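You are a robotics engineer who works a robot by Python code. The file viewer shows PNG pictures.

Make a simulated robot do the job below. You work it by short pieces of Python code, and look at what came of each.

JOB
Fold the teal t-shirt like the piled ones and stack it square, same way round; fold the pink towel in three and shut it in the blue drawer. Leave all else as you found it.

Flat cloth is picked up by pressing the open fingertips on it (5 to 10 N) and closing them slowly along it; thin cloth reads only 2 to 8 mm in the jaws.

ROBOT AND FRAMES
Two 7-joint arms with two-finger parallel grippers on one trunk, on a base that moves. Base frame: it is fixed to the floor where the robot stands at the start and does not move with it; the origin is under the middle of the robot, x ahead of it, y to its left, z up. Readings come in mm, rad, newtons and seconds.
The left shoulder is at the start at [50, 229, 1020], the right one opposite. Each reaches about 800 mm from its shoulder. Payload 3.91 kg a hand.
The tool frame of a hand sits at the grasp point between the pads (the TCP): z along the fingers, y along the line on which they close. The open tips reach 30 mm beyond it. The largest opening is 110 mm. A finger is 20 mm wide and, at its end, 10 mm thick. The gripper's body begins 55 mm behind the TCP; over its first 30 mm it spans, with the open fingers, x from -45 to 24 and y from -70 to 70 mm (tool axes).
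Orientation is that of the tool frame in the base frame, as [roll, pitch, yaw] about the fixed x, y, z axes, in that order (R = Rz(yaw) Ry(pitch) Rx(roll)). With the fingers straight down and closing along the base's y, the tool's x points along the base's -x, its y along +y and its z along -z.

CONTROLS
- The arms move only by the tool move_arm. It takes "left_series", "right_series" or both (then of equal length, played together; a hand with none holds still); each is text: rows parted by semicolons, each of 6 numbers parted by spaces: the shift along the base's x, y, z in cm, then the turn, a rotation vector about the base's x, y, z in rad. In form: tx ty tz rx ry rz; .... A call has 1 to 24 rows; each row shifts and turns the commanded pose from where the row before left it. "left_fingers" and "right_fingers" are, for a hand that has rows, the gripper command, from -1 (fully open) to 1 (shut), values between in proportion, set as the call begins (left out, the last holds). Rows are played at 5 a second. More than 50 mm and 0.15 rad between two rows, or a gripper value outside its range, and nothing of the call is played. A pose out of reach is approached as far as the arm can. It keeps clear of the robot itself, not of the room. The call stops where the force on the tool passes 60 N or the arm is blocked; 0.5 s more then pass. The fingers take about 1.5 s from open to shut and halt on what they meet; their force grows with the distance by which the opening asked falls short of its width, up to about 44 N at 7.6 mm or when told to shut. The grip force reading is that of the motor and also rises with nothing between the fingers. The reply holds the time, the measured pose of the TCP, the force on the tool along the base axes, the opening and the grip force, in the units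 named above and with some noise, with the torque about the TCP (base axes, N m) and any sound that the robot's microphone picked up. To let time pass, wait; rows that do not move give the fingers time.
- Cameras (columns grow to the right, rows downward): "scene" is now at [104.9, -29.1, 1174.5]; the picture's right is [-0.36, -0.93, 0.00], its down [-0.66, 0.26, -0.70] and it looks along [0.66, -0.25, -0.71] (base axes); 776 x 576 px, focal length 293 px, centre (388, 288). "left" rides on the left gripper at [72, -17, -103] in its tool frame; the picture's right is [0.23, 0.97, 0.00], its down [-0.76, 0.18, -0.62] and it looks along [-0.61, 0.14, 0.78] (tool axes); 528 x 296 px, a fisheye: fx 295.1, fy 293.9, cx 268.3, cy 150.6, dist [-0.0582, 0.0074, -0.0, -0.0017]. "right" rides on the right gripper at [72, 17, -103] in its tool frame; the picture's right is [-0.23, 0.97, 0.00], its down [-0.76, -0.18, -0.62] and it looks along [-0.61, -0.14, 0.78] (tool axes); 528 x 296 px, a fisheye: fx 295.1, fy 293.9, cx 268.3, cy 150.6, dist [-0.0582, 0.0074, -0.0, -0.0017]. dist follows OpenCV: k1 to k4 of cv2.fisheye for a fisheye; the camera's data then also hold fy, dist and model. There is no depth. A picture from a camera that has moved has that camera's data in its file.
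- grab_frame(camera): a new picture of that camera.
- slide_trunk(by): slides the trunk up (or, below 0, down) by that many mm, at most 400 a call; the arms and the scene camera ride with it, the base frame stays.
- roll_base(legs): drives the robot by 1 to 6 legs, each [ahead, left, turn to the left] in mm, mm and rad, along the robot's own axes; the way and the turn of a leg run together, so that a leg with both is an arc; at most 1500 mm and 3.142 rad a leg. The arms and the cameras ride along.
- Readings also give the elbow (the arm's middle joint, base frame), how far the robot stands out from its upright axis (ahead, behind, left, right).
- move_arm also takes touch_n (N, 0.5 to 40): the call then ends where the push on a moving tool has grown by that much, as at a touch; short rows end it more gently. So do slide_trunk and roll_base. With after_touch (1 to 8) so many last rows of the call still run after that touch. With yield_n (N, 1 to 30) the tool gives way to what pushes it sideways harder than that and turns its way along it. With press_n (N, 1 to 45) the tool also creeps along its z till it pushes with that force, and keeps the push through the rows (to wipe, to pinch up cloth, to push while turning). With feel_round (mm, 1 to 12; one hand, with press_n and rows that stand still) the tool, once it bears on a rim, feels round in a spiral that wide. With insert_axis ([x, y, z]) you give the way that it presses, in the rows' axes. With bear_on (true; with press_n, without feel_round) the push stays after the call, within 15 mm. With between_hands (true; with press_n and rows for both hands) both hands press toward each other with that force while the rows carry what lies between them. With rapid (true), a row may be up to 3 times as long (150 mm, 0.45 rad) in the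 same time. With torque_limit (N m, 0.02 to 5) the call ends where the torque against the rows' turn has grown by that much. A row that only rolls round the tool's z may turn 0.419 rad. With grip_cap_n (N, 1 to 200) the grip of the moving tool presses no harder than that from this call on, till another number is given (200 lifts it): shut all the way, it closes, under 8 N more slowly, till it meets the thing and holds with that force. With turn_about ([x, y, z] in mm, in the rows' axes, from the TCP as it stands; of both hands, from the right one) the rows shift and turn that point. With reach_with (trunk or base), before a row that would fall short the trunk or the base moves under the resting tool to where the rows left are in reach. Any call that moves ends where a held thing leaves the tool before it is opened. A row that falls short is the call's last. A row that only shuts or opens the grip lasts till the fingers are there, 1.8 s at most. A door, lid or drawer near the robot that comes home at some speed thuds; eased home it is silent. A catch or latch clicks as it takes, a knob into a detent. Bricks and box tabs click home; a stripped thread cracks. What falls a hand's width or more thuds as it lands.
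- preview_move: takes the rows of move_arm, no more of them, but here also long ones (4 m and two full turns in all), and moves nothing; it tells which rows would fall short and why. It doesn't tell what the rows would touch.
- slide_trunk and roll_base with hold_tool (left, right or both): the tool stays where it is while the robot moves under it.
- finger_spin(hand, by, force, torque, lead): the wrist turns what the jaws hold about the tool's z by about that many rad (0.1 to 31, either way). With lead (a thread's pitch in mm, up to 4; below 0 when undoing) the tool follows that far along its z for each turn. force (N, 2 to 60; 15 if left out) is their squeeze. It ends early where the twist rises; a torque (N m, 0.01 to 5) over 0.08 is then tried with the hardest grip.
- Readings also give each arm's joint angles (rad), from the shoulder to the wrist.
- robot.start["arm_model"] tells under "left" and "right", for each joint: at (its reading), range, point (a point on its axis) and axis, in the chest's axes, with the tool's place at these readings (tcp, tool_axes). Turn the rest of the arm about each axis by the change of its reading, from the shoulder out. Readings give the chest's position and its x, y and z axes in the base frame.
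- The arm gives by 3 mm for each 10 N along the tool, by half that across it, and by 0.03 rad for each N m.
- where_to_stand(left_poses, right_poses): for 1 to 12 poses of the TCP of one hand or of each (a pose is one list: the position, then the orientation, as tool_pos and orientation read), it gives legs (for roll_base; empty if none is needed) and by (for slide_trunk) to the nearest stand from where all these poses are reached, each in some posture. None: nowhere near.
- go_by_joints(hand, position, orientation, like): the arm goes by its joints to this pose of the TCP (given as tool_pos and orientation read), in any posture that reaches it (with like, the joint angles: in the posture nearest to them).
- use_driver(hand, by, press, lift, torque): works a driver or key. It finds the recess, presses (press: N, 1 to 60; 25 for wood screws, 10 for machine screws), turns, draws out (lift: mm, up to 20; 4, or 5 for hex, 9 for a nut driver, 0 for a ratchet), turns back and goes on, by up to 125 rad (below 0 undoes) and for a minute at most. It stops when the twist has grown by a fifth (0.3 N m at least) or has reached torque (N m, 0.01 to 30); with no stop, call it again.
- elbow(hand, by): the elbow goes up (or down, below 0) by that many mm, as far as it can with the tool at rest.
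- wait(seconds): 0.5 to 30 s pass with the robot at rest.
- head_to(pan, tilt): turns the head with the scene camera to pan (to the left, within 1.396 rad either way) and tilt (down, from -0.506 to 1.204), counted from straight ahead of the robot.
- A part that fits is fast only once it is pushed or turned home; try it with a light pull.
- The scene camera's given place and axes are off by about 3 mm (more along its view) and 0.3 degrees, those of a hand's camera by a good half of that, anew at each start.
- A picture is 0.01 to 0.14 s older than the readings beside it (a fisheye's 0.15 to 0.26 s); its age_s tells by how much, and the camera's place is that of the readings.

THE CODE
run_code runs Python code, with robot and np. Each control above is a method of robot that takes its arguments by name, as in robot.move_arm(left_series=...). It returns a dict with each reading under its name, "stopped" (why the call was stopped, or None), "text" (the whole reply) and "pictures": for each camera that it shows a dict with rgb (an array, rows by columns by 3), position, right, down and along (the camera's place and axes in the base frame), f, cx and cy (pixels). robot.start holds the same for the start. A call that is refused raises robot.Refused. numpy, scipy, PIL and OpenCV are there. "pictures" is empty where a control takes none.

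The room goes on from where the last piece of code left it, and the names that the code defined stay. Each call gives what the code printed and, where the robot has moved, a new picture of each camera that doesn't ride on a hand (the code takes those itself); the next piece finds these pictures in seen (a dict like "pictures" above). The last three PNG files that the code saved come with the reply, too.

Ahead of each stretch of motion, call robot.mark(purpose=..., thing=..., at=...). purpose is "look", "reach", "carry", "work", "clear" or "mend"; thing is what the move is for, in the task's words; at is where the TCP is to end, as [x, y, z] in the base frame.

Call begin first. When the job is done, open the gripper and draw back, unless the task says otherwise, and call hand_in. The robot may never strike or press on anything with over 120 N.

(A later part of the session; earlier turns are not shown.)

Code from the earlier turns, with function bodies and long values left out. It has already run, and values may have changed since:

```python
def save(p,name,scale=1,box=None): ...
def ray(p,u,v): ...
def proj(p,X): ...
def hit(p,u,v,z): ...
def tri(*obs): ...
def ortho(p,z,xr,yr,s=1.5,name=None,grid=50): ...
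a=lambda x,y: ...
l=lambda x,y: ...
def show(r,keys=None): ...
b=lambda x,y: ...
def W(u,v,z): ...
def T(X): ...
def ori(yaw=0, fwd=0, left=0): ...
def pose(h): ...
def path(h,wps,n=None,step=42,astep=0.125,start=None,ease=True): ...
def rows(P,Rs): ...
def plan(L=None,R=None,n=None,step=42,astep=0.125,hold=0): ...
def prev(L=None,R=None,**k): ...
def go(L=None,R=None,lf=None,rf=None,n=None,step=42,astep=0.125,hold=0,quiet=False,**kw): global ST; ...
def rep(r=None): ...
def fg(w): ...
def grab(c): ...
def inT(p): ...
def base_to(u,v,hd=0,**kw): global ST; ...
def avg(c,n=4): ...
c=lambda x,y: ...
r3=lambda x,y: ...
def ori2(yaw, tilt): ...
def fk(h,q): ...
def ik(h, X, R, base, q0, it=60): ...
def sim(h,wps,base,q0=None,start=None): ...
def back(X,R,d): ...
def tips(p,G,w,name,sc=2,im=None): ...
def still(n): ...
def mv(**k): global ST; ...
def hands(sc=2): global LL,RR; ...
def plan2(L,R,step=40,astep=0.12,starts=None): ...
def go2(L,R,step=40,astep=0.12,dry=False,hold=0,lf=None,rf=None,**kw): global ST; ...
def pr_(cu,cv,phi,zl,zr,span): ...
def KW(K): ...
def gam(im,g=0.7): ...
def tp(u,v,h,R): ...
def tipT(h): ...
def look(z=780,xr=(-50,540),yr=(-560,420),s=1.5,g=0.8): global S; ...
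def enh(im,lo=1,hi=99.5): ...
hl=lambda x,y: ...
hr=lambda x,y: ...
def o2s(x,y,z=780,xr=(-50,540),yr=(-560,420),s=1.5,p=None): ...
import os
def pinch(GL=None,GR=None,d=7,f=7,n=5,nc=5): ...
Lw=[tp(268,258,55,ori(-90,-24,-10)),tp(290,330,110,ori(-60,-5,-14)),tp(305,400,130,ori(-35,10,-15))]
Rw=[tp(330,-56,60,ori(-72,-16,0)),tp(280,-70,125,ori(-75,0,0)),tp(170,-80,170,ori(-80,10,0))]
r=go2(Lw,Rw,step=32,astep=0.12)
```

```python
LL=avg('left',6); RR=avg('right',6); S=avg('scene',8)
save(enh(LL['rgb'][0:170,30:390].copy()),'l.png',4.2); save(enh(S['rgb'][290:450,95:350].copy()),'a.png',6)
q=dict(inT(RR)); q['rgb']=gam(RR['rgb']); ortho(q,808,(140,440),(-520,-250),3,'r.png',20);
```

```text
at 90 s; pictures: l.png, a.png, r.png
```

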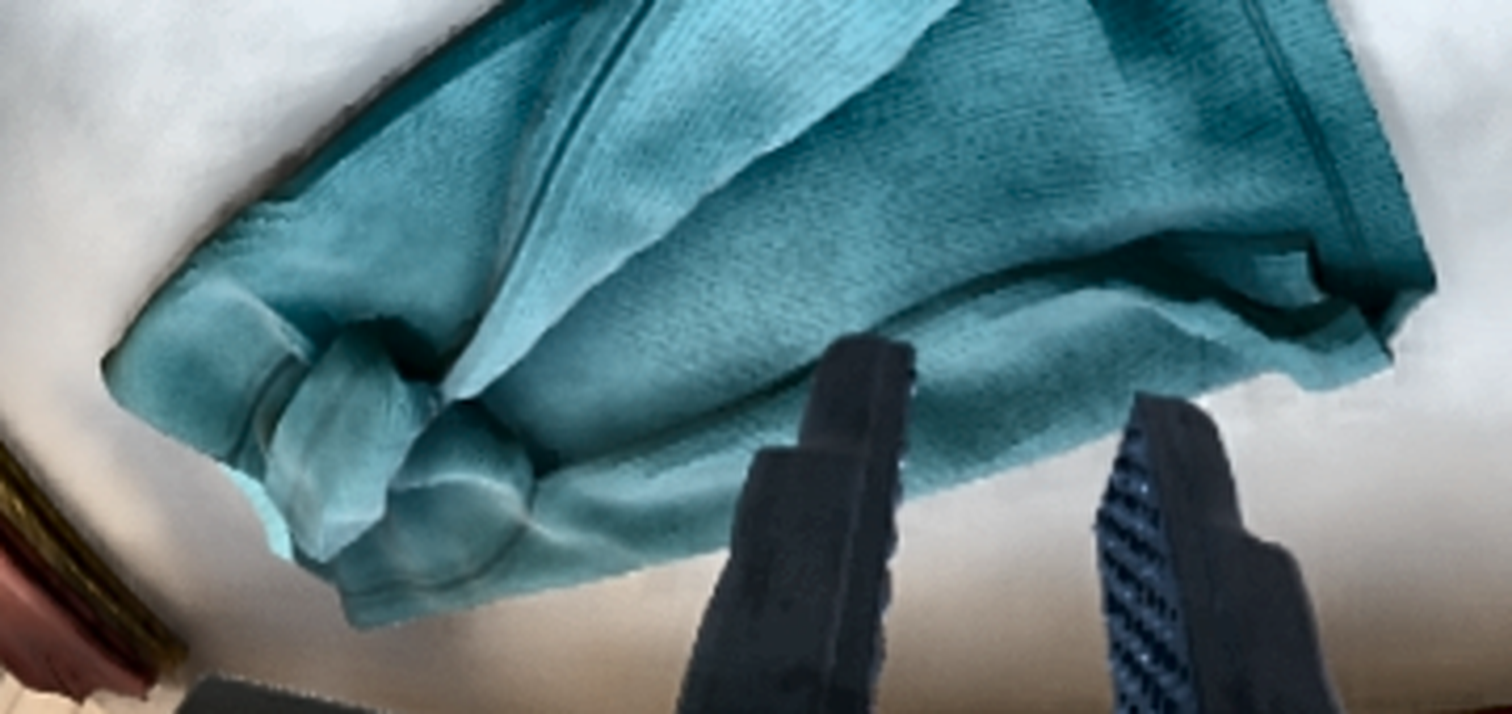

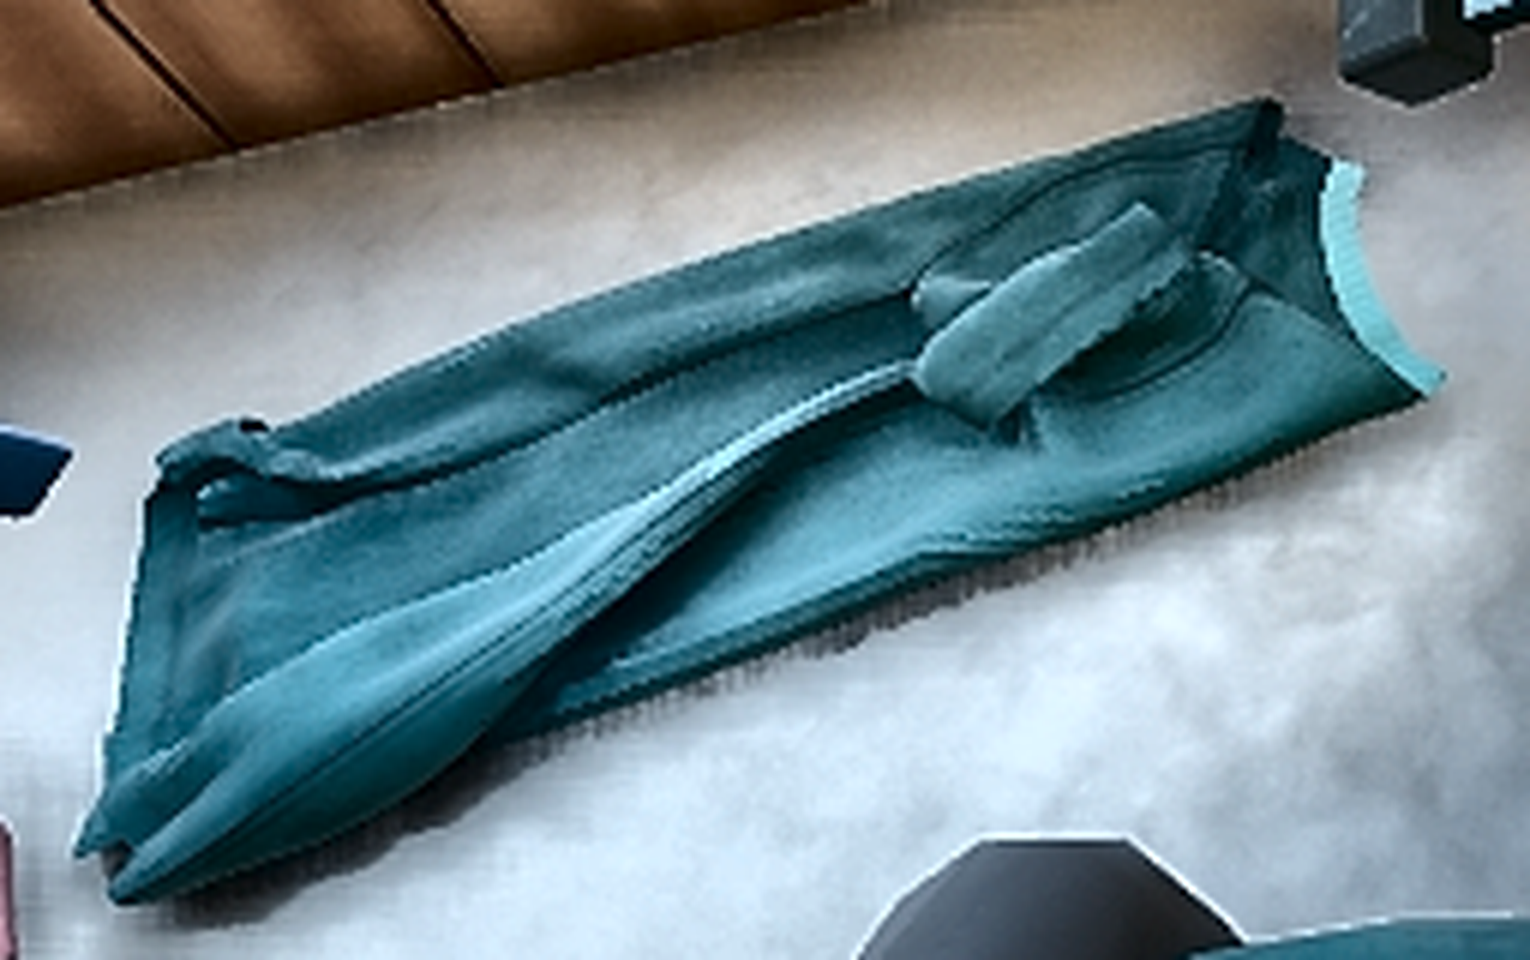

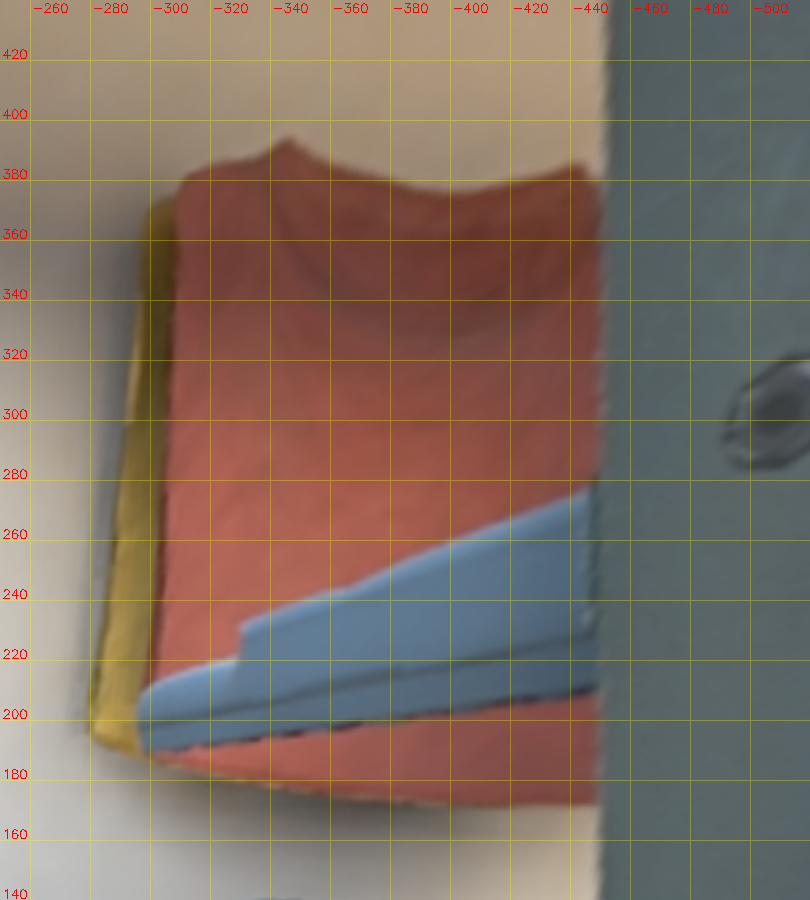

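```python
sa=lambda x,y:(95+x/6-.42,290+y/6-.42); la=lambda x,y:(30+x/4.2-.38,y/4.2-.38)
for nm,A,B in [('sleeve tip',(1140,205),(322,560)),('sleeve low',(995,425),(365,325)),('armpit',(912,370),(445,395)),('far sh',(1275,100),(355,628)),('far armpit',(912,292),(535,480)),('hem far',(160,462),(1392,365)),('hem far fold',(148,497),(1436,285)),('near sh',(1428,398),(103,372))]:
    print(nm,tri((inT(S),*sa(*A)),(inT(LL),*la(*B))))
```

```text
sleeve tip (array([335.8, -61.9, 819.4]), [0.6, 0.6])
sleeve low (array([277.5,   3.7, 789.2]), [0.5, 0.5])
armpit (array([303.9,  27.4, 800.9]), [0.1, 0.1])
far sh (array([ 388.6, -118.3,  800.5]), [0.7, 0.7])
far armpit (array([345.7,  27.8, 795.4]), [0.9, 0.9])
hem far (array([360.6, 275.4, 799.2]), [1.1, 1.1])
hem far fold (array([357.3, 287.9, 781.7]), [2.2, 2.2])
near sh (array([ 237.9, -145.8,  787.5]), [2.7, 2.7])
at 90 s; pictures: none, as the robot has not moved
```

```python
robot.mark(purpose='reach',thing='teal t-shirt',at=list(W(295,259,810)))
GL=tp(298,259,2,ori2(-4,12)); GR=tp(310,-34,12,ori2(-139,-24))
r=go2([tp(292,250,75,ori2(-15,12)),(back(*GL,26),GL[1])],[tp(250,-110,120,ori2(-115,-15)),(back(*GR,42),GR[1])],lf=fg(34),rf=fg(50),step=32,hold=1)
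if r: hands(); tips(LL,GL,34,'l.png',2); tips(RR,GR,50,'r.png',2); os.remove('h.png')
```

```text
rows 11 span 313.0 506.0
t 92.7 stopped: None
  left T [286.  260.  834.6] F [0.0, 0.0, 0.2] w 34.6 g 0.0 elb [ -34.  360. 1073.] q [ 0.85  0.93 -1.05  1.41  1.11 -1.22  0.34]
  right T [288.2 -53.2 855.6] F [0.9, 0.9, 0.1] w 49.8 g 0.2 elb [  89. -368. 1058.] q [ 1.1   0.17 -1.44  1.32 -2.23  1.12  0.48]
at 93 s; pictures: scene, l.png, r.png
```

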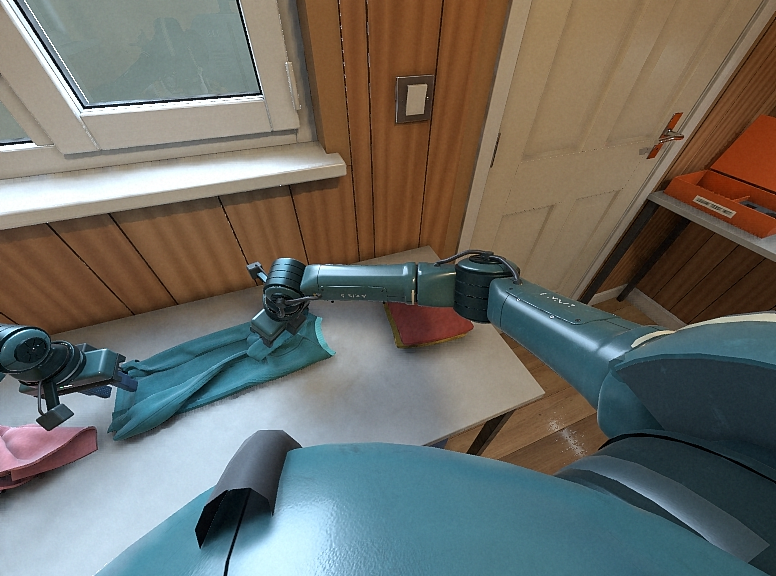

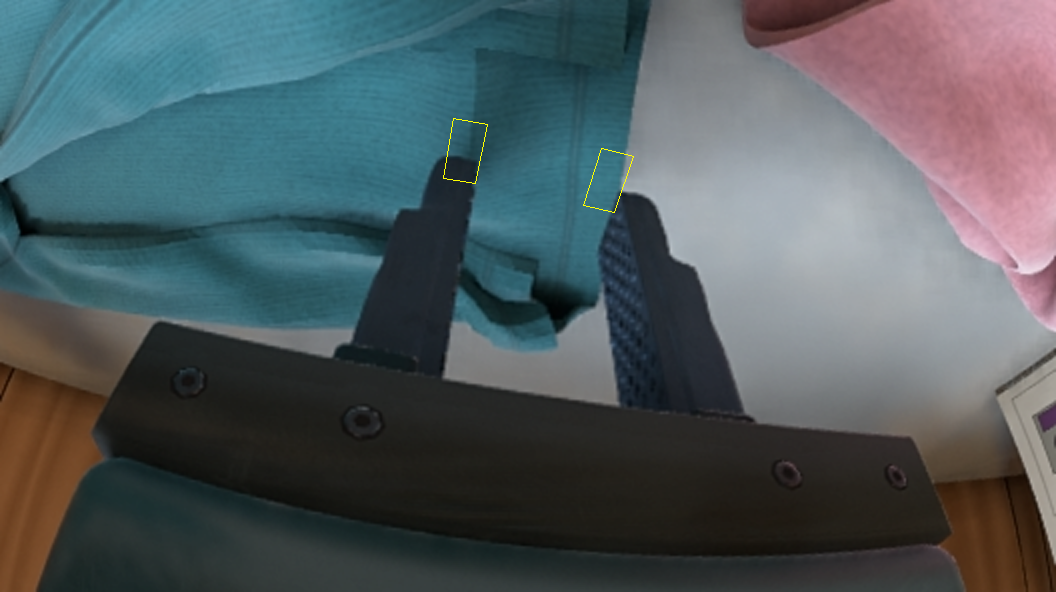

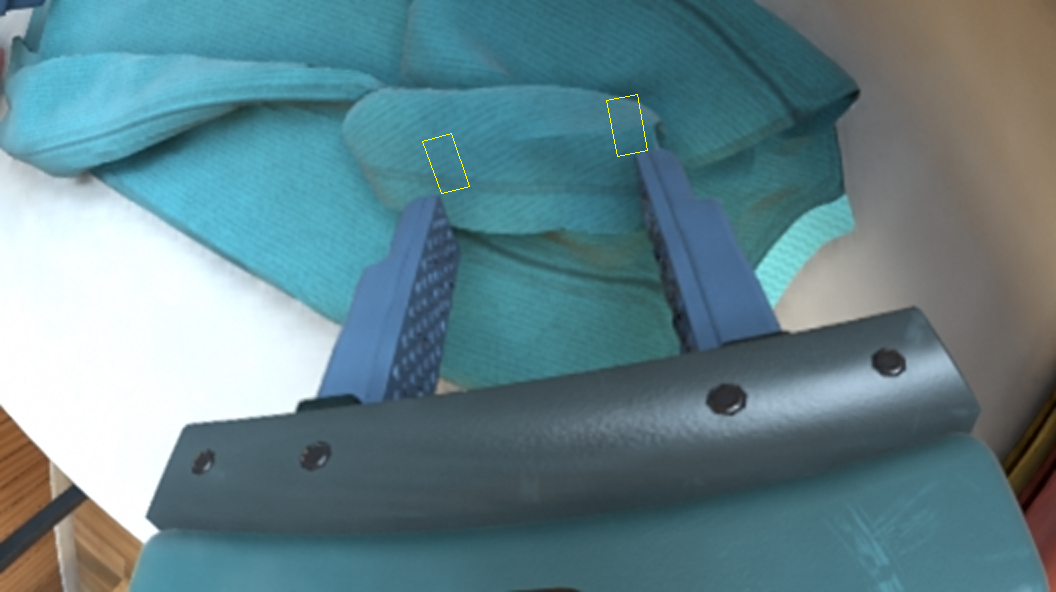

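```python
GR=tp(304,-38,14,ori2(-139,-24))
go([(back(*GL,7),GL[1])],[(back(*GR,4),GR[1])],step=12,quiet=True)
mv(left_series=still(6),right_series=still(6),press_n=7)
mv(left_series=still(5),right_series=still(5),left_fingers=1,press_n=7)
print(tipT('left').round(),tipT('right').round()); hands()
```

```text
t 96.0 stopped: None
  left T [292.2 259.1 814. ] F [-1.3, 0.8, 6.9] w 34.3 g 0.1 elb [ -27.  350. 1063.] q [ 0.83  0.88 -1.06  1.33  1.1  -1.18  0.32]
  right T [297.5 -43.3 816.4] F [0.3, -0.1, 5.3] w 50.2 g 0.2 elb [  83. -345. 1045.] q [ 1.05  0.09 -1.46  1.15 -2.24  1.03  0.42]
t 102.5 stopped: None
  left T [293.3 257.7 813.9] F [-0.8, -1.0, 7.9] w 2.6 g 7.2 elb [ -26.  349. 1063.] q [ 0.83  0.88 -1.06  1.33  1.09 -1.18  0.32]
  right T [298.3 -43.  815.6] F [0.4, 0.2, 7.1] w 50.2 g 0.1 elb [  83. -344. 1044.] q [ 1.05  0.09 -1.46  1.15 -2.24  1.02  0.41]
[299. 257.   7.] [307. -35.  10.]
at 103 s; pictures: scene, h.png
```

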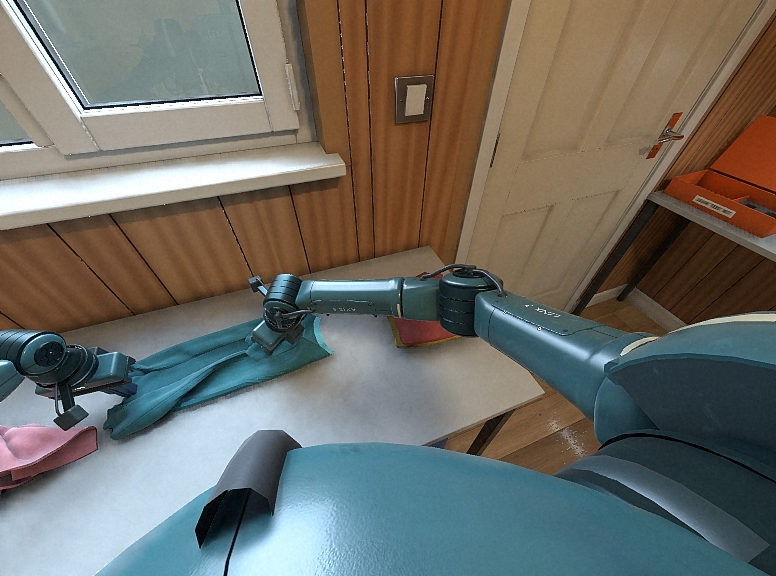

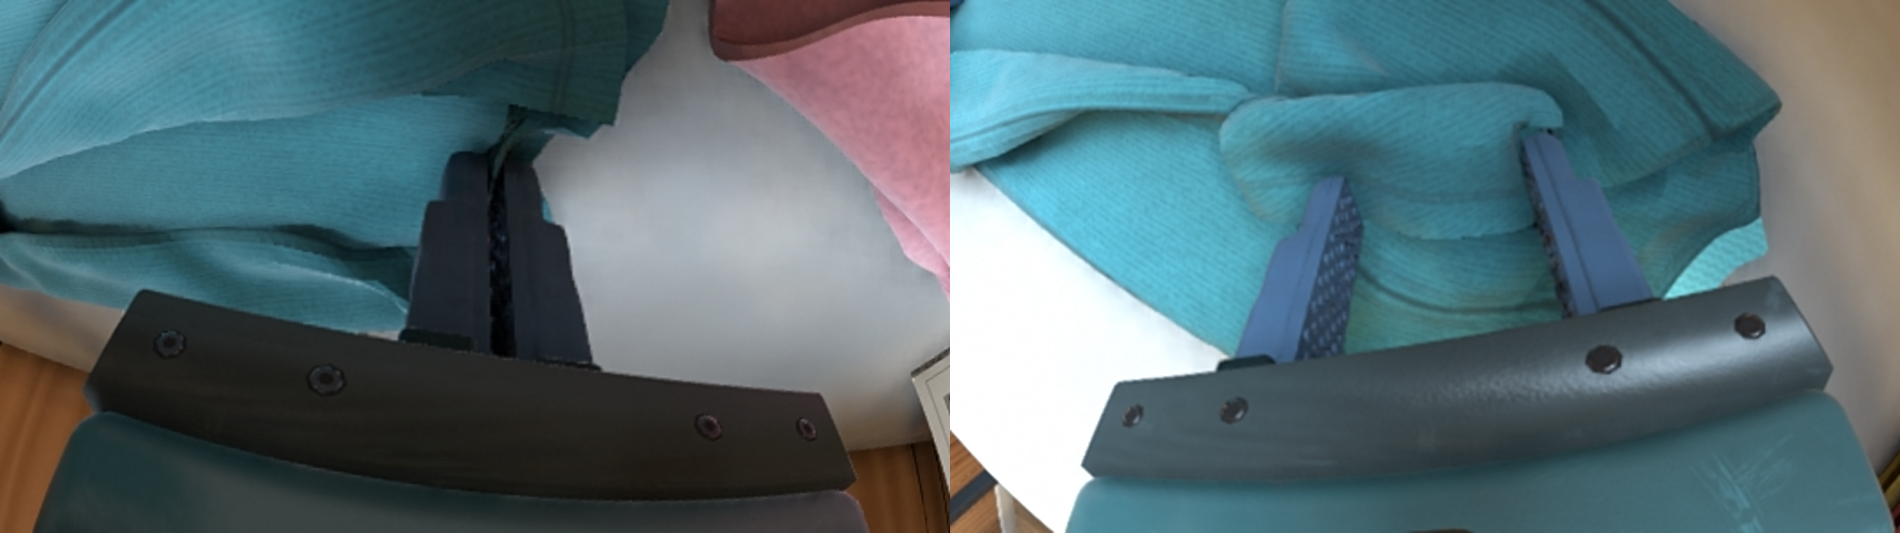

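```python
robot.mark(purpose='work',thing='teal t-shirt',at=list(W(322,-108,848)))
Lw=[tp(299,252,45,ori(-4,13,0)),tp(303,215,115,ori(-3,15,4)),tp(311,150,166,ori(0,18,10))]
prev(Lw,None,step=24); go(Lw,None,step=24,hold=1); hands(); look()
```

```text
rows 9 every row is in reach
t 105.6 stopped: None
  left T [301.5 147.3 968.1] F [-0.3, 0.0, -0.1] w 2.6 g 6.8 elb [  29.  319. 1096.] q [ 1.1   0.74 -1.08  1.68  0.9  -1.66  0.77]
  right T [298.8 -42.7 815.4] F [-0.4, 0.3, 7.8] w 49.8 g 0.1 elb [  84. -344. 1044.] q [ 1.05  0.09 -1.46  1.15 -2.24  1.02  0.41]
at 106 s; pictures: scene, h.png, o.png
```

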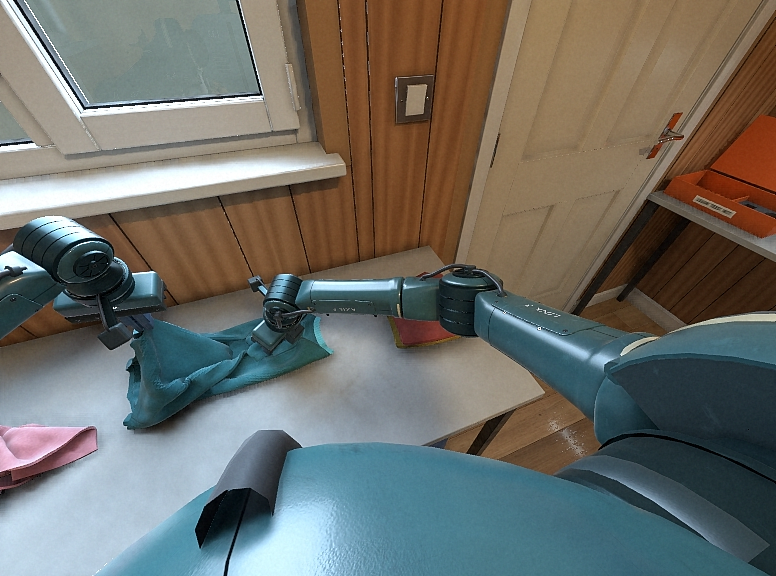

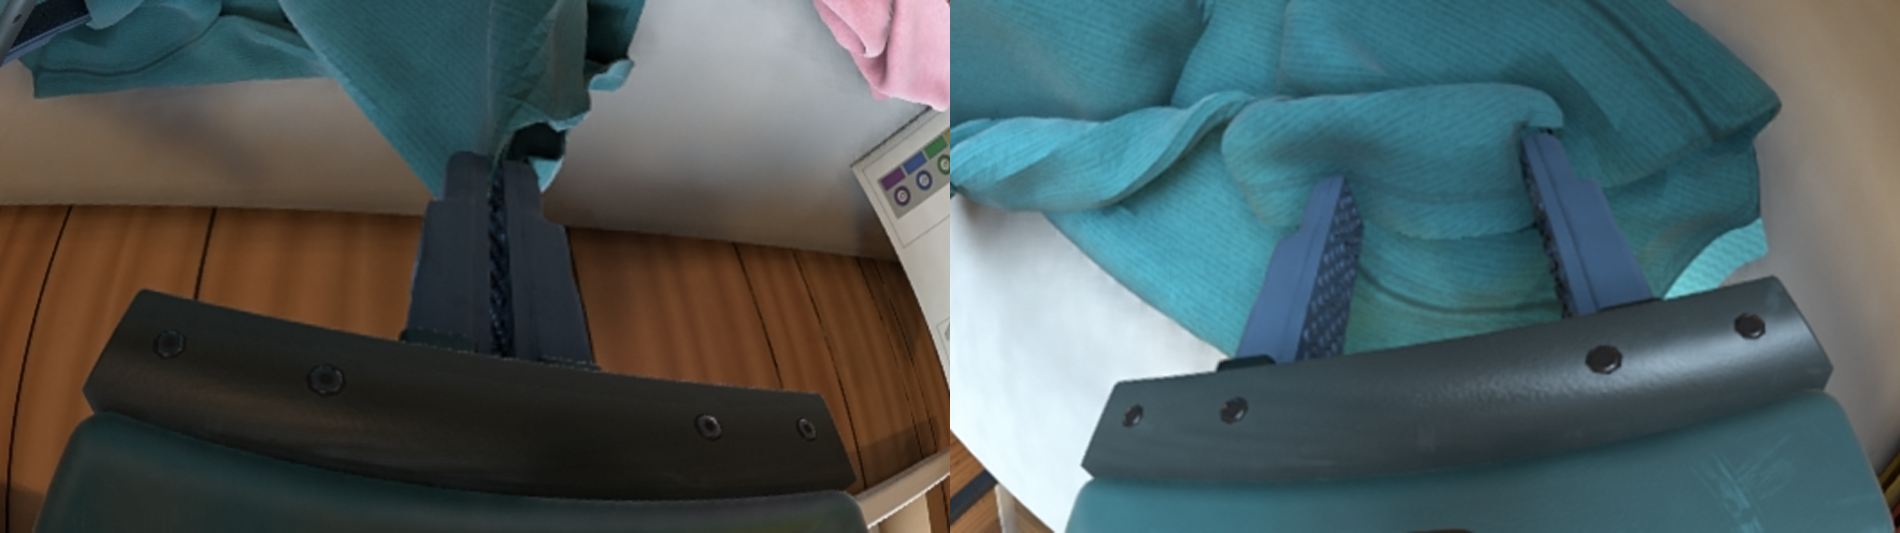

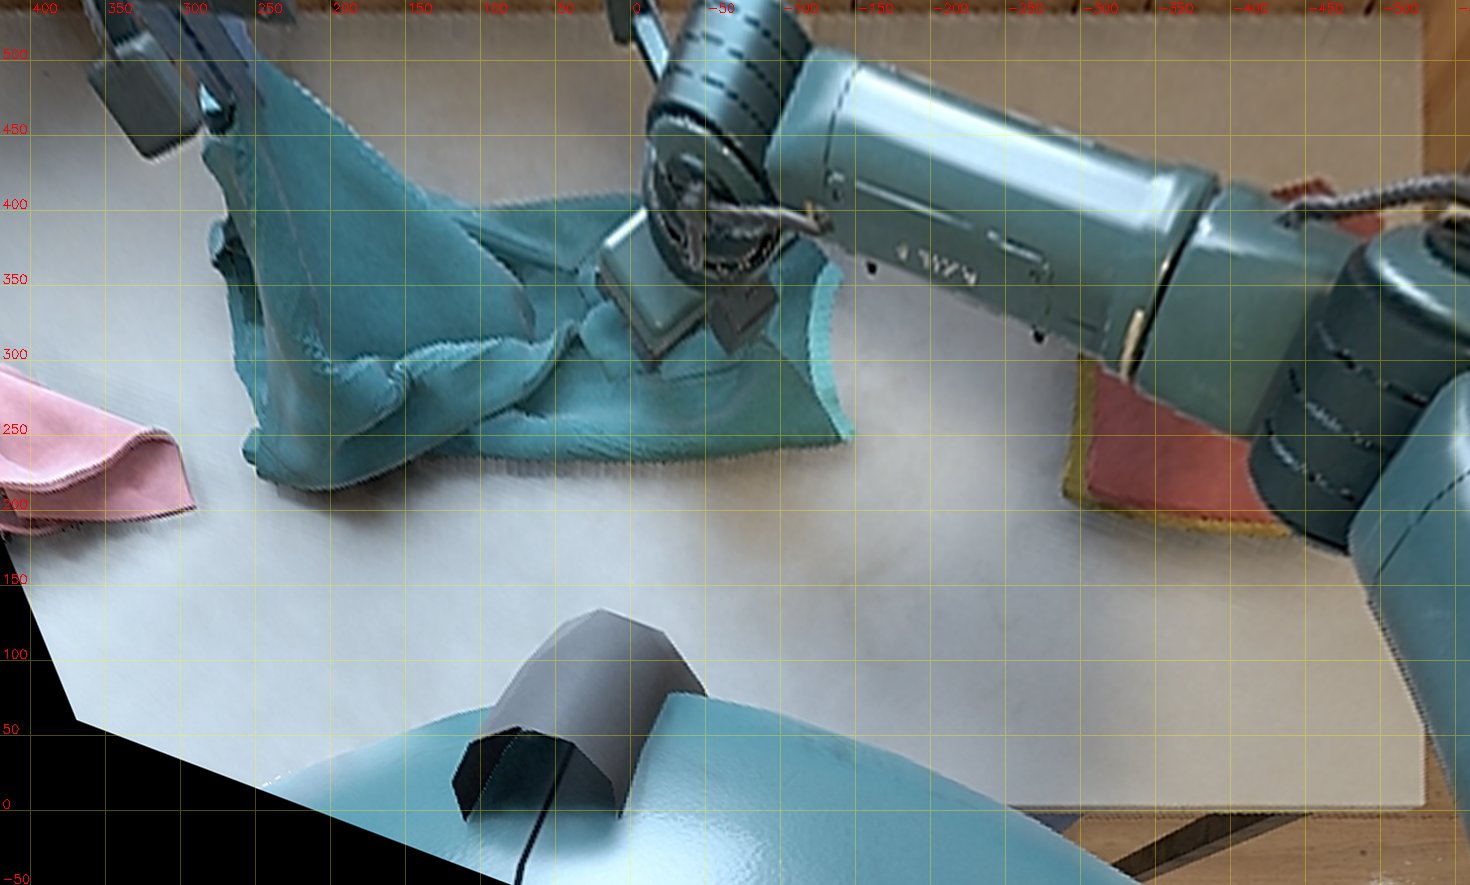

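```python
LL=avg('left',4); RR=avg('right',4); S=avg('scene',8)
save(enh(LL['rgb'][0:150,0:400].copy()),'l.png',3.6); save(enh(S['rgb'][290:450,95:350].copy()),'a.png',6)
```

```text
at 106 s; pictures: l.png, a.png
```

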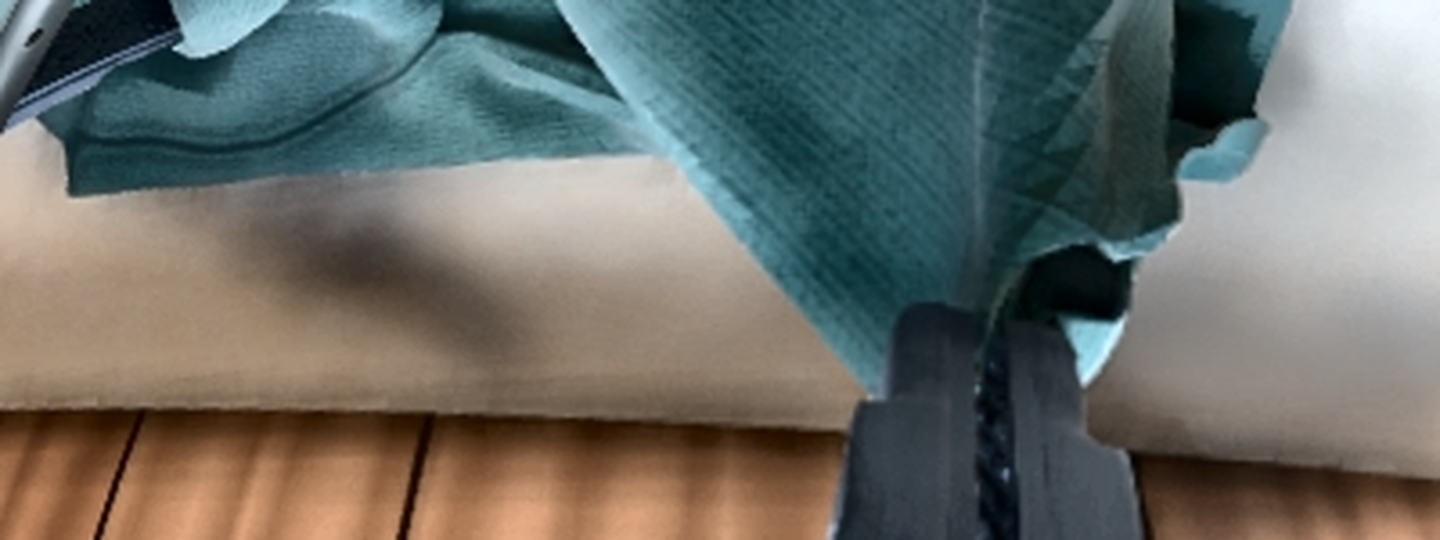

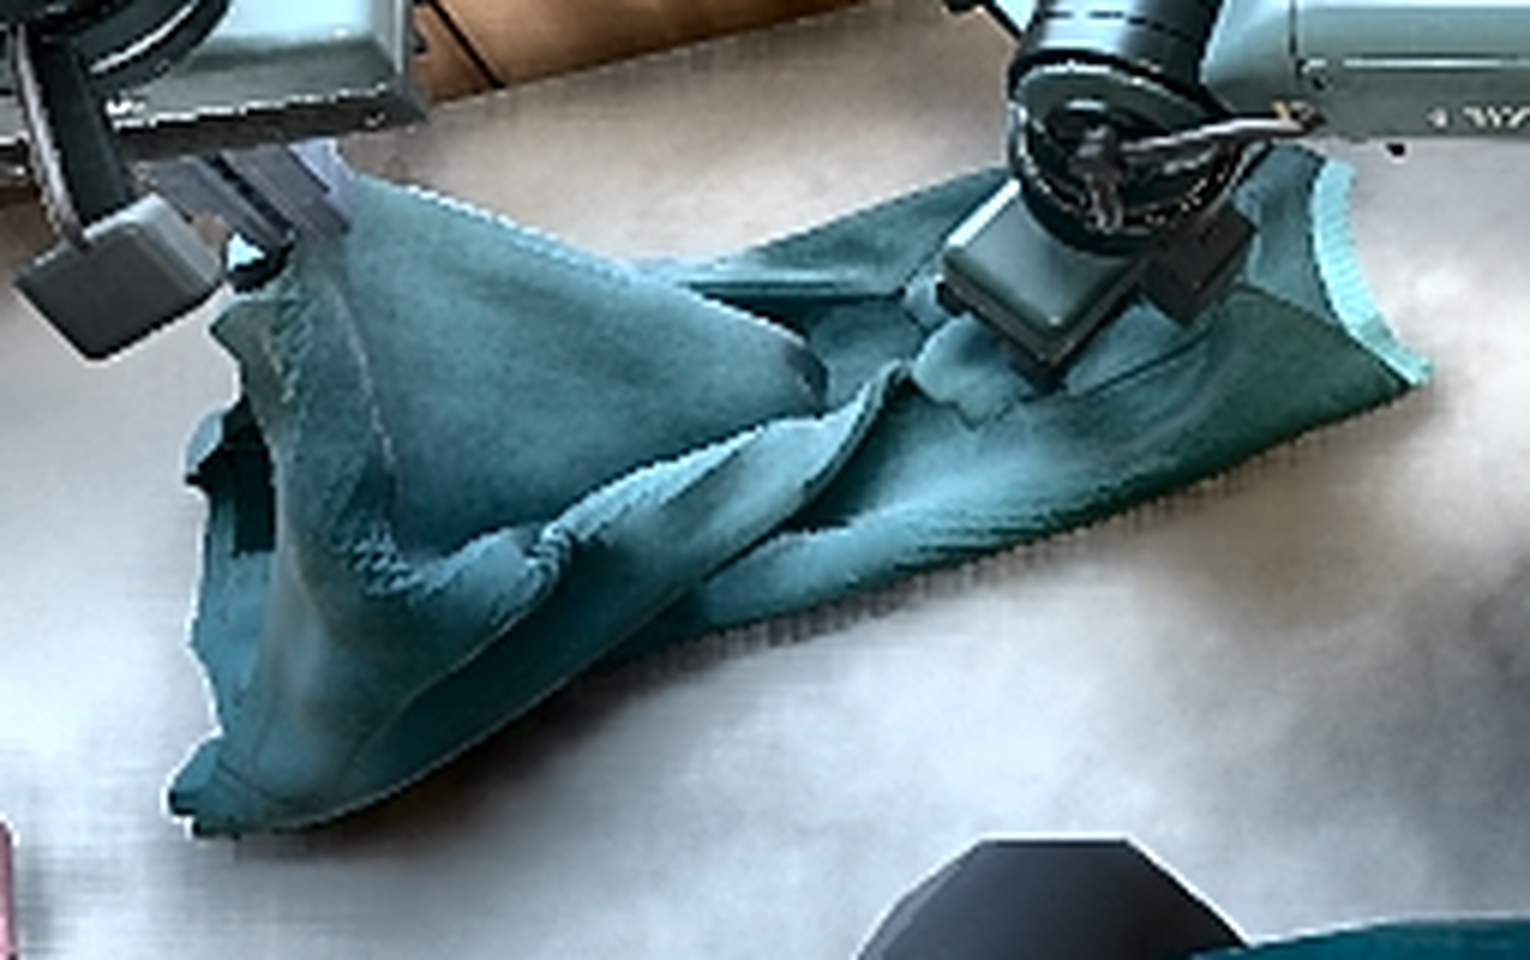

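```python
robot.mark(purpose='mend',thing='teal t-shirt',at=list(W(293,262,818)))
Lw=[tp(303,218,112,ori(-3,15,4)),tp(299,255,45,ori(-4,13,0)),tp(298,264,12,ori(-4,12,0))]
go(Lw,None,step=24,hold=1); hands(); look()
S=avg('scene',8); save(enh(S['rgb'][290:450,95:350].copy()),'a.png',6)
```

```text
t 108.2 stopped: None
  left T [292.  263.3 819.1] F [-0.2, -0.2, 0.5] w 2.6 g 6.6 elb [ -28.  352. 1065.] q [ 0.84  0.89 -1.06  1.34  1.08 -1.2   0.32]
  right T [298.8 -42.6 815.4] F [-0.4, 0.3, 7.8] w 49.8 g 0.1 elb [  84. -344. 1044.] q [ 1.05  0.09 -1.46  1.15 -2.24  1.02  0.41]
at 109 s; pictures: scene, h.png, o.png, a.png
```

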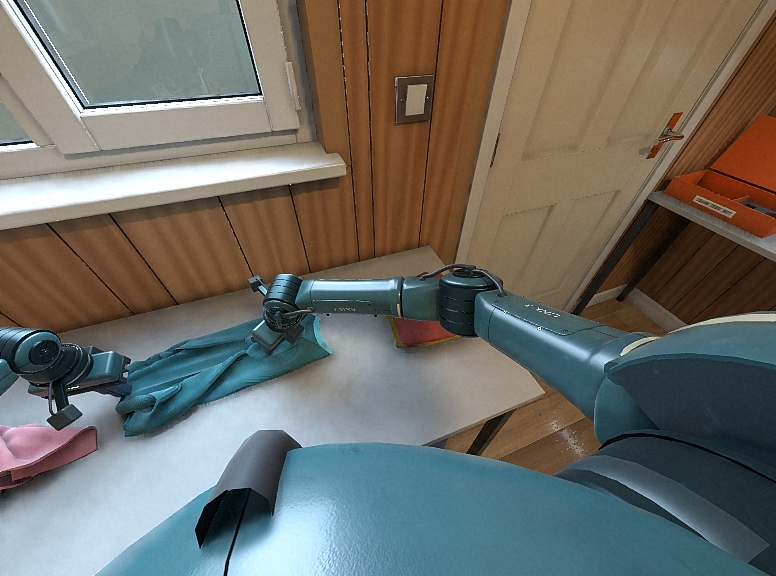

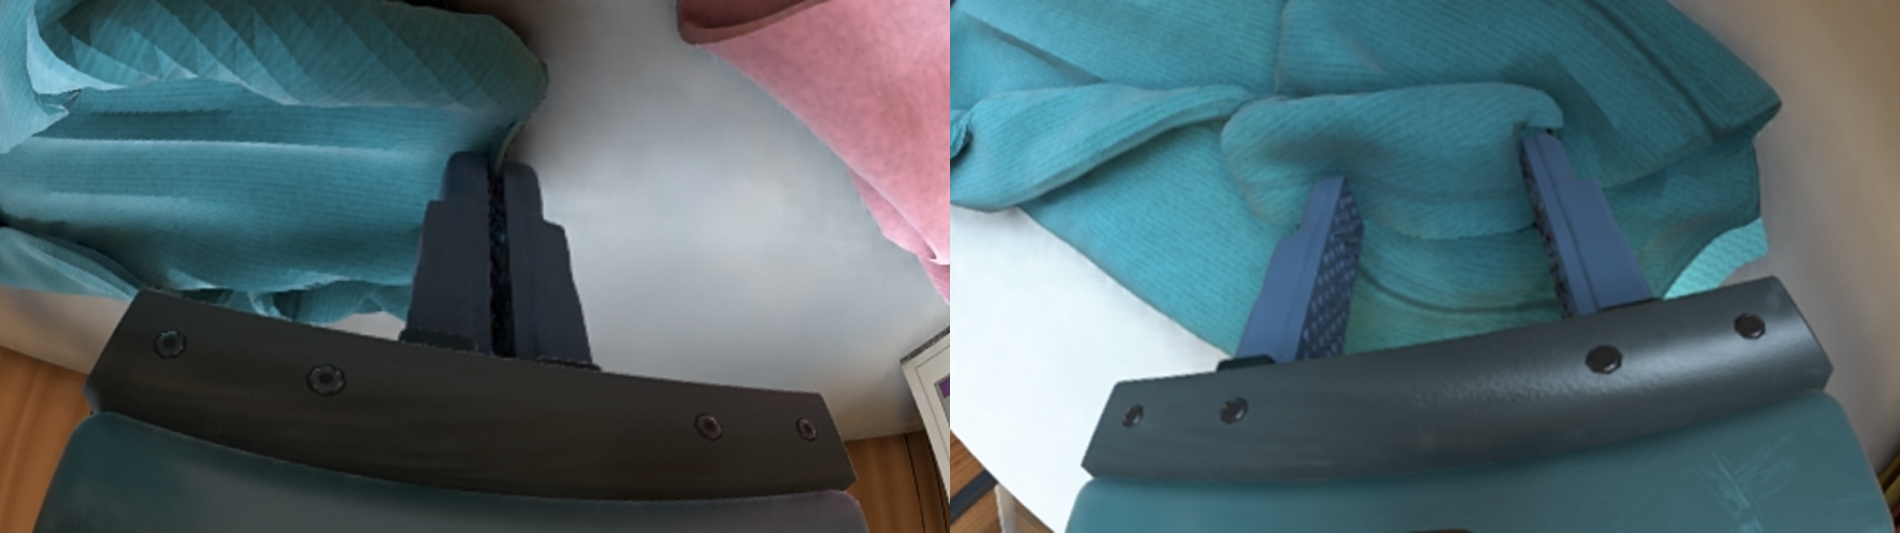

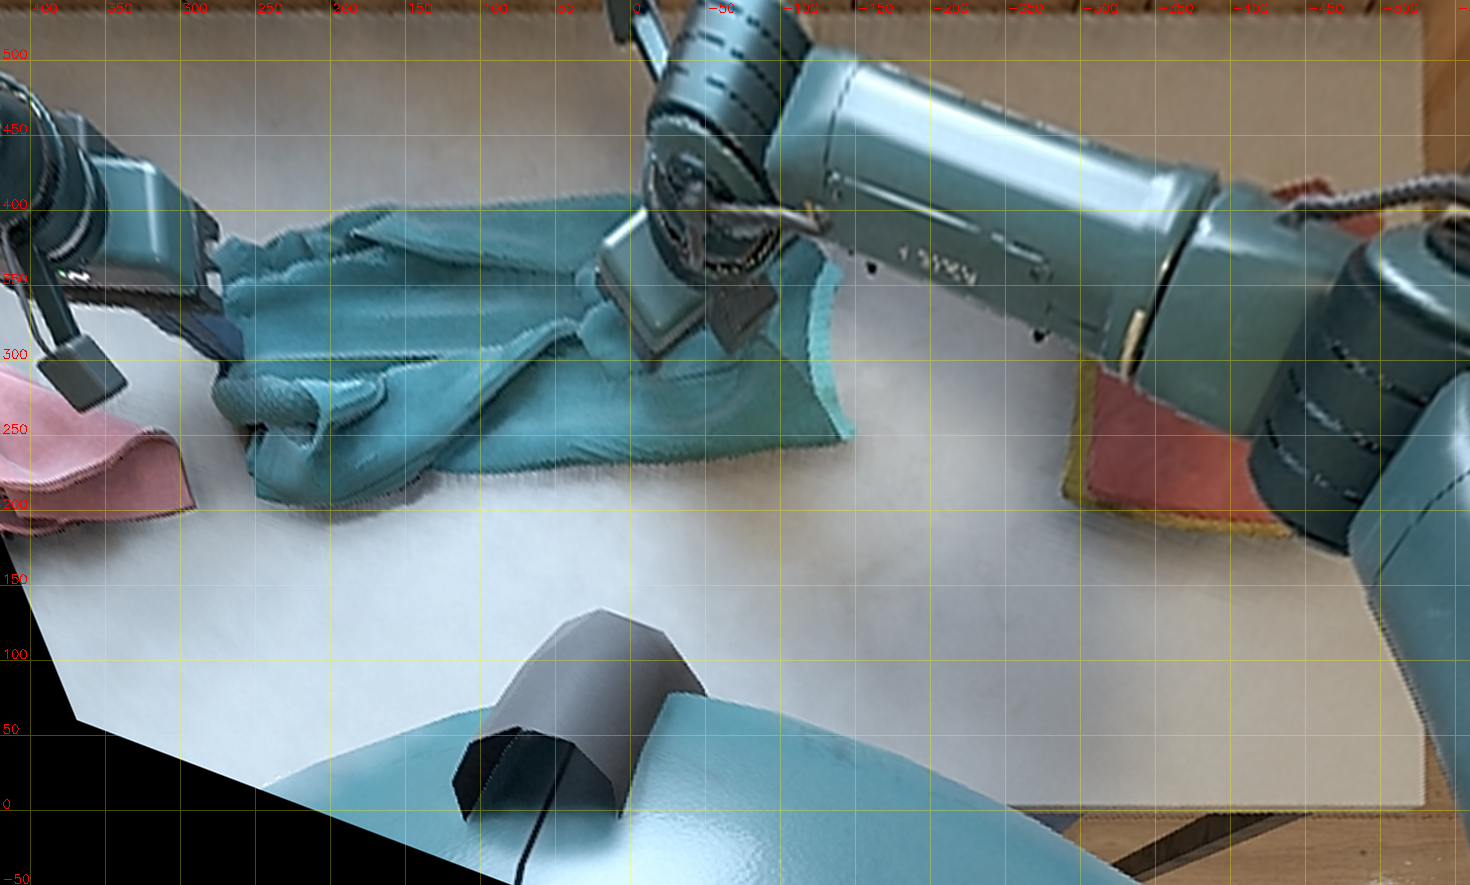

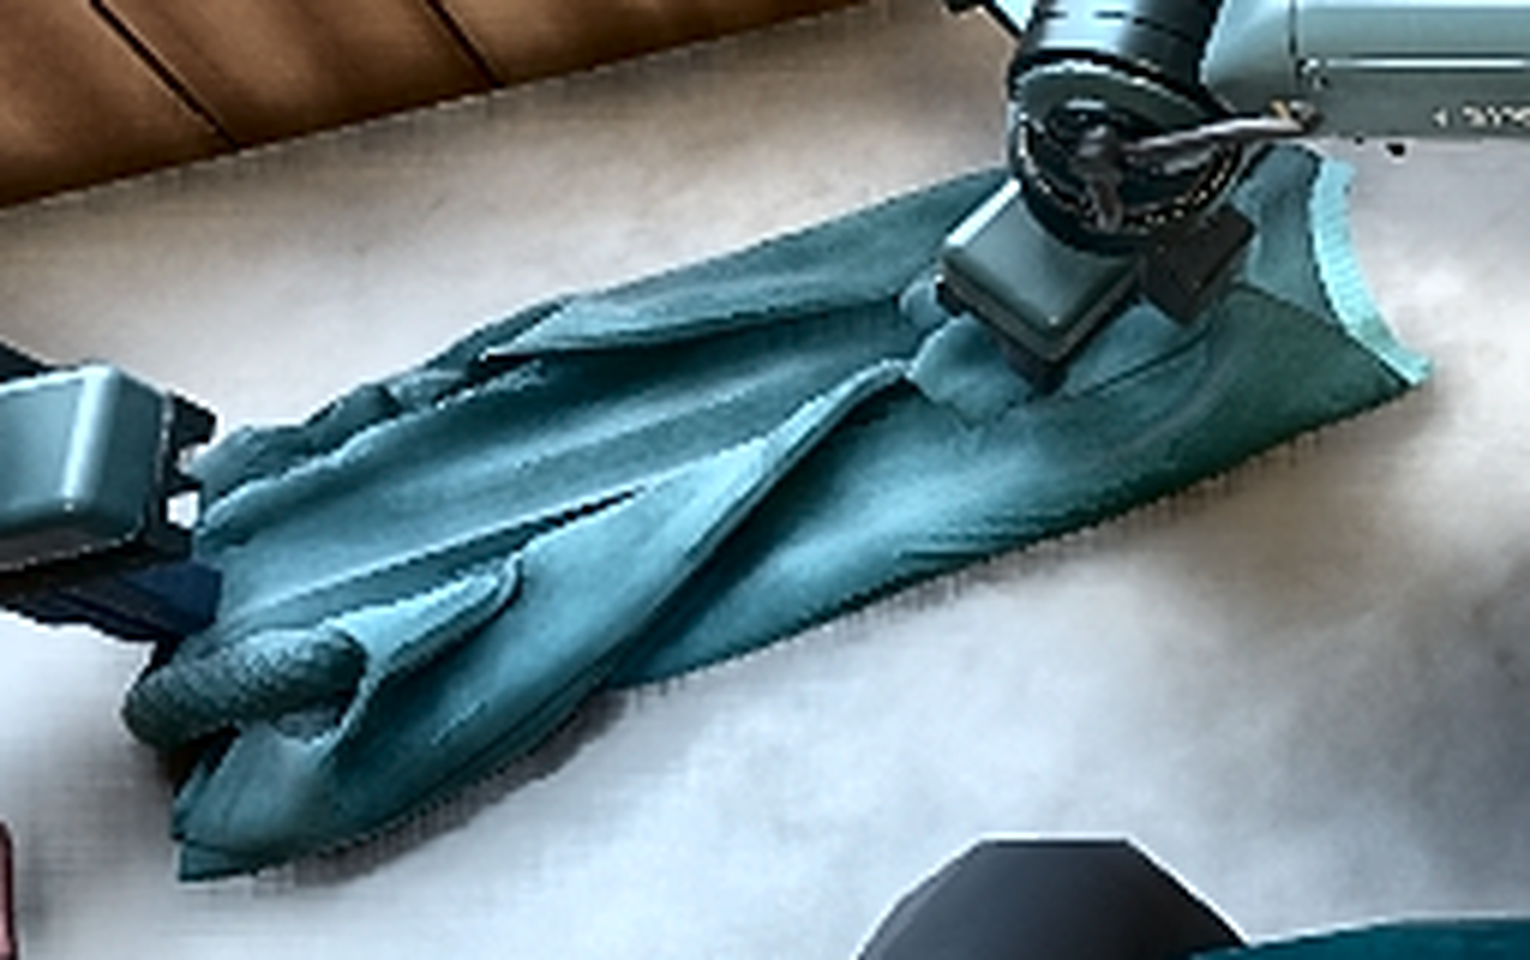

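```python
mv(left_series=still(2),left_fingers=fg(30))
Lw=[tp(294,268,45,ori(-8,12,0)),tp(280,275,90,ori2(-50,10)),tp(270,262,100,ori2(-90,14))]
prev(Lw,None); go(Lw,None,step=30,hold=1); look()
grab('left'); LL=avg('left',8); save(enh(LL['rgb'][0:220,60:480].copy()),'l.png',3.6)
S=avg('scene',8); save(enh(S['rgb'][290:450,95:350].copy()),'a.png',6)
```

```text
t 110.0 stopped: None
  left T [291.6 263.5 818.9] F [-0.1, 0.3, 0.1] w 29.7 g 0.0 elb [ -28.  352. 1065.] q [ 0.84  0.89 -1.06  1.35  1.08 -1.2   0.32]
  right T [298.8 -42.6 815.4] F [-0.4, 0.2, 7.9] w 49.8 g 0.0 elb [  84. -344. 1044.] q [ 1.05  0.09 -1.46  1.15 -2.24  1.02  0.41]
rows 13 every row is in reach
t 113.3 stopped: None
  left T [270.3 269.7 907. ] F [0.1, 0.4, 0.2] w 29.7 g 0.0 elb [ -24.  369. 1105.] q [ 1.01  0.97 -1.03  1.3   1.5  -1.49 -1.34]
  right T [298.9 -42.5 815.5] F [-0.5, 0.2, 8.0] w 49.8 g 0.1 elb [  84. -344. 1044.] q [ 1.05  0.09 -1.46  1.15 -2.24  1.02  0.41]
at 113 s; pictures: scene, o.png, l.png, a.png
```

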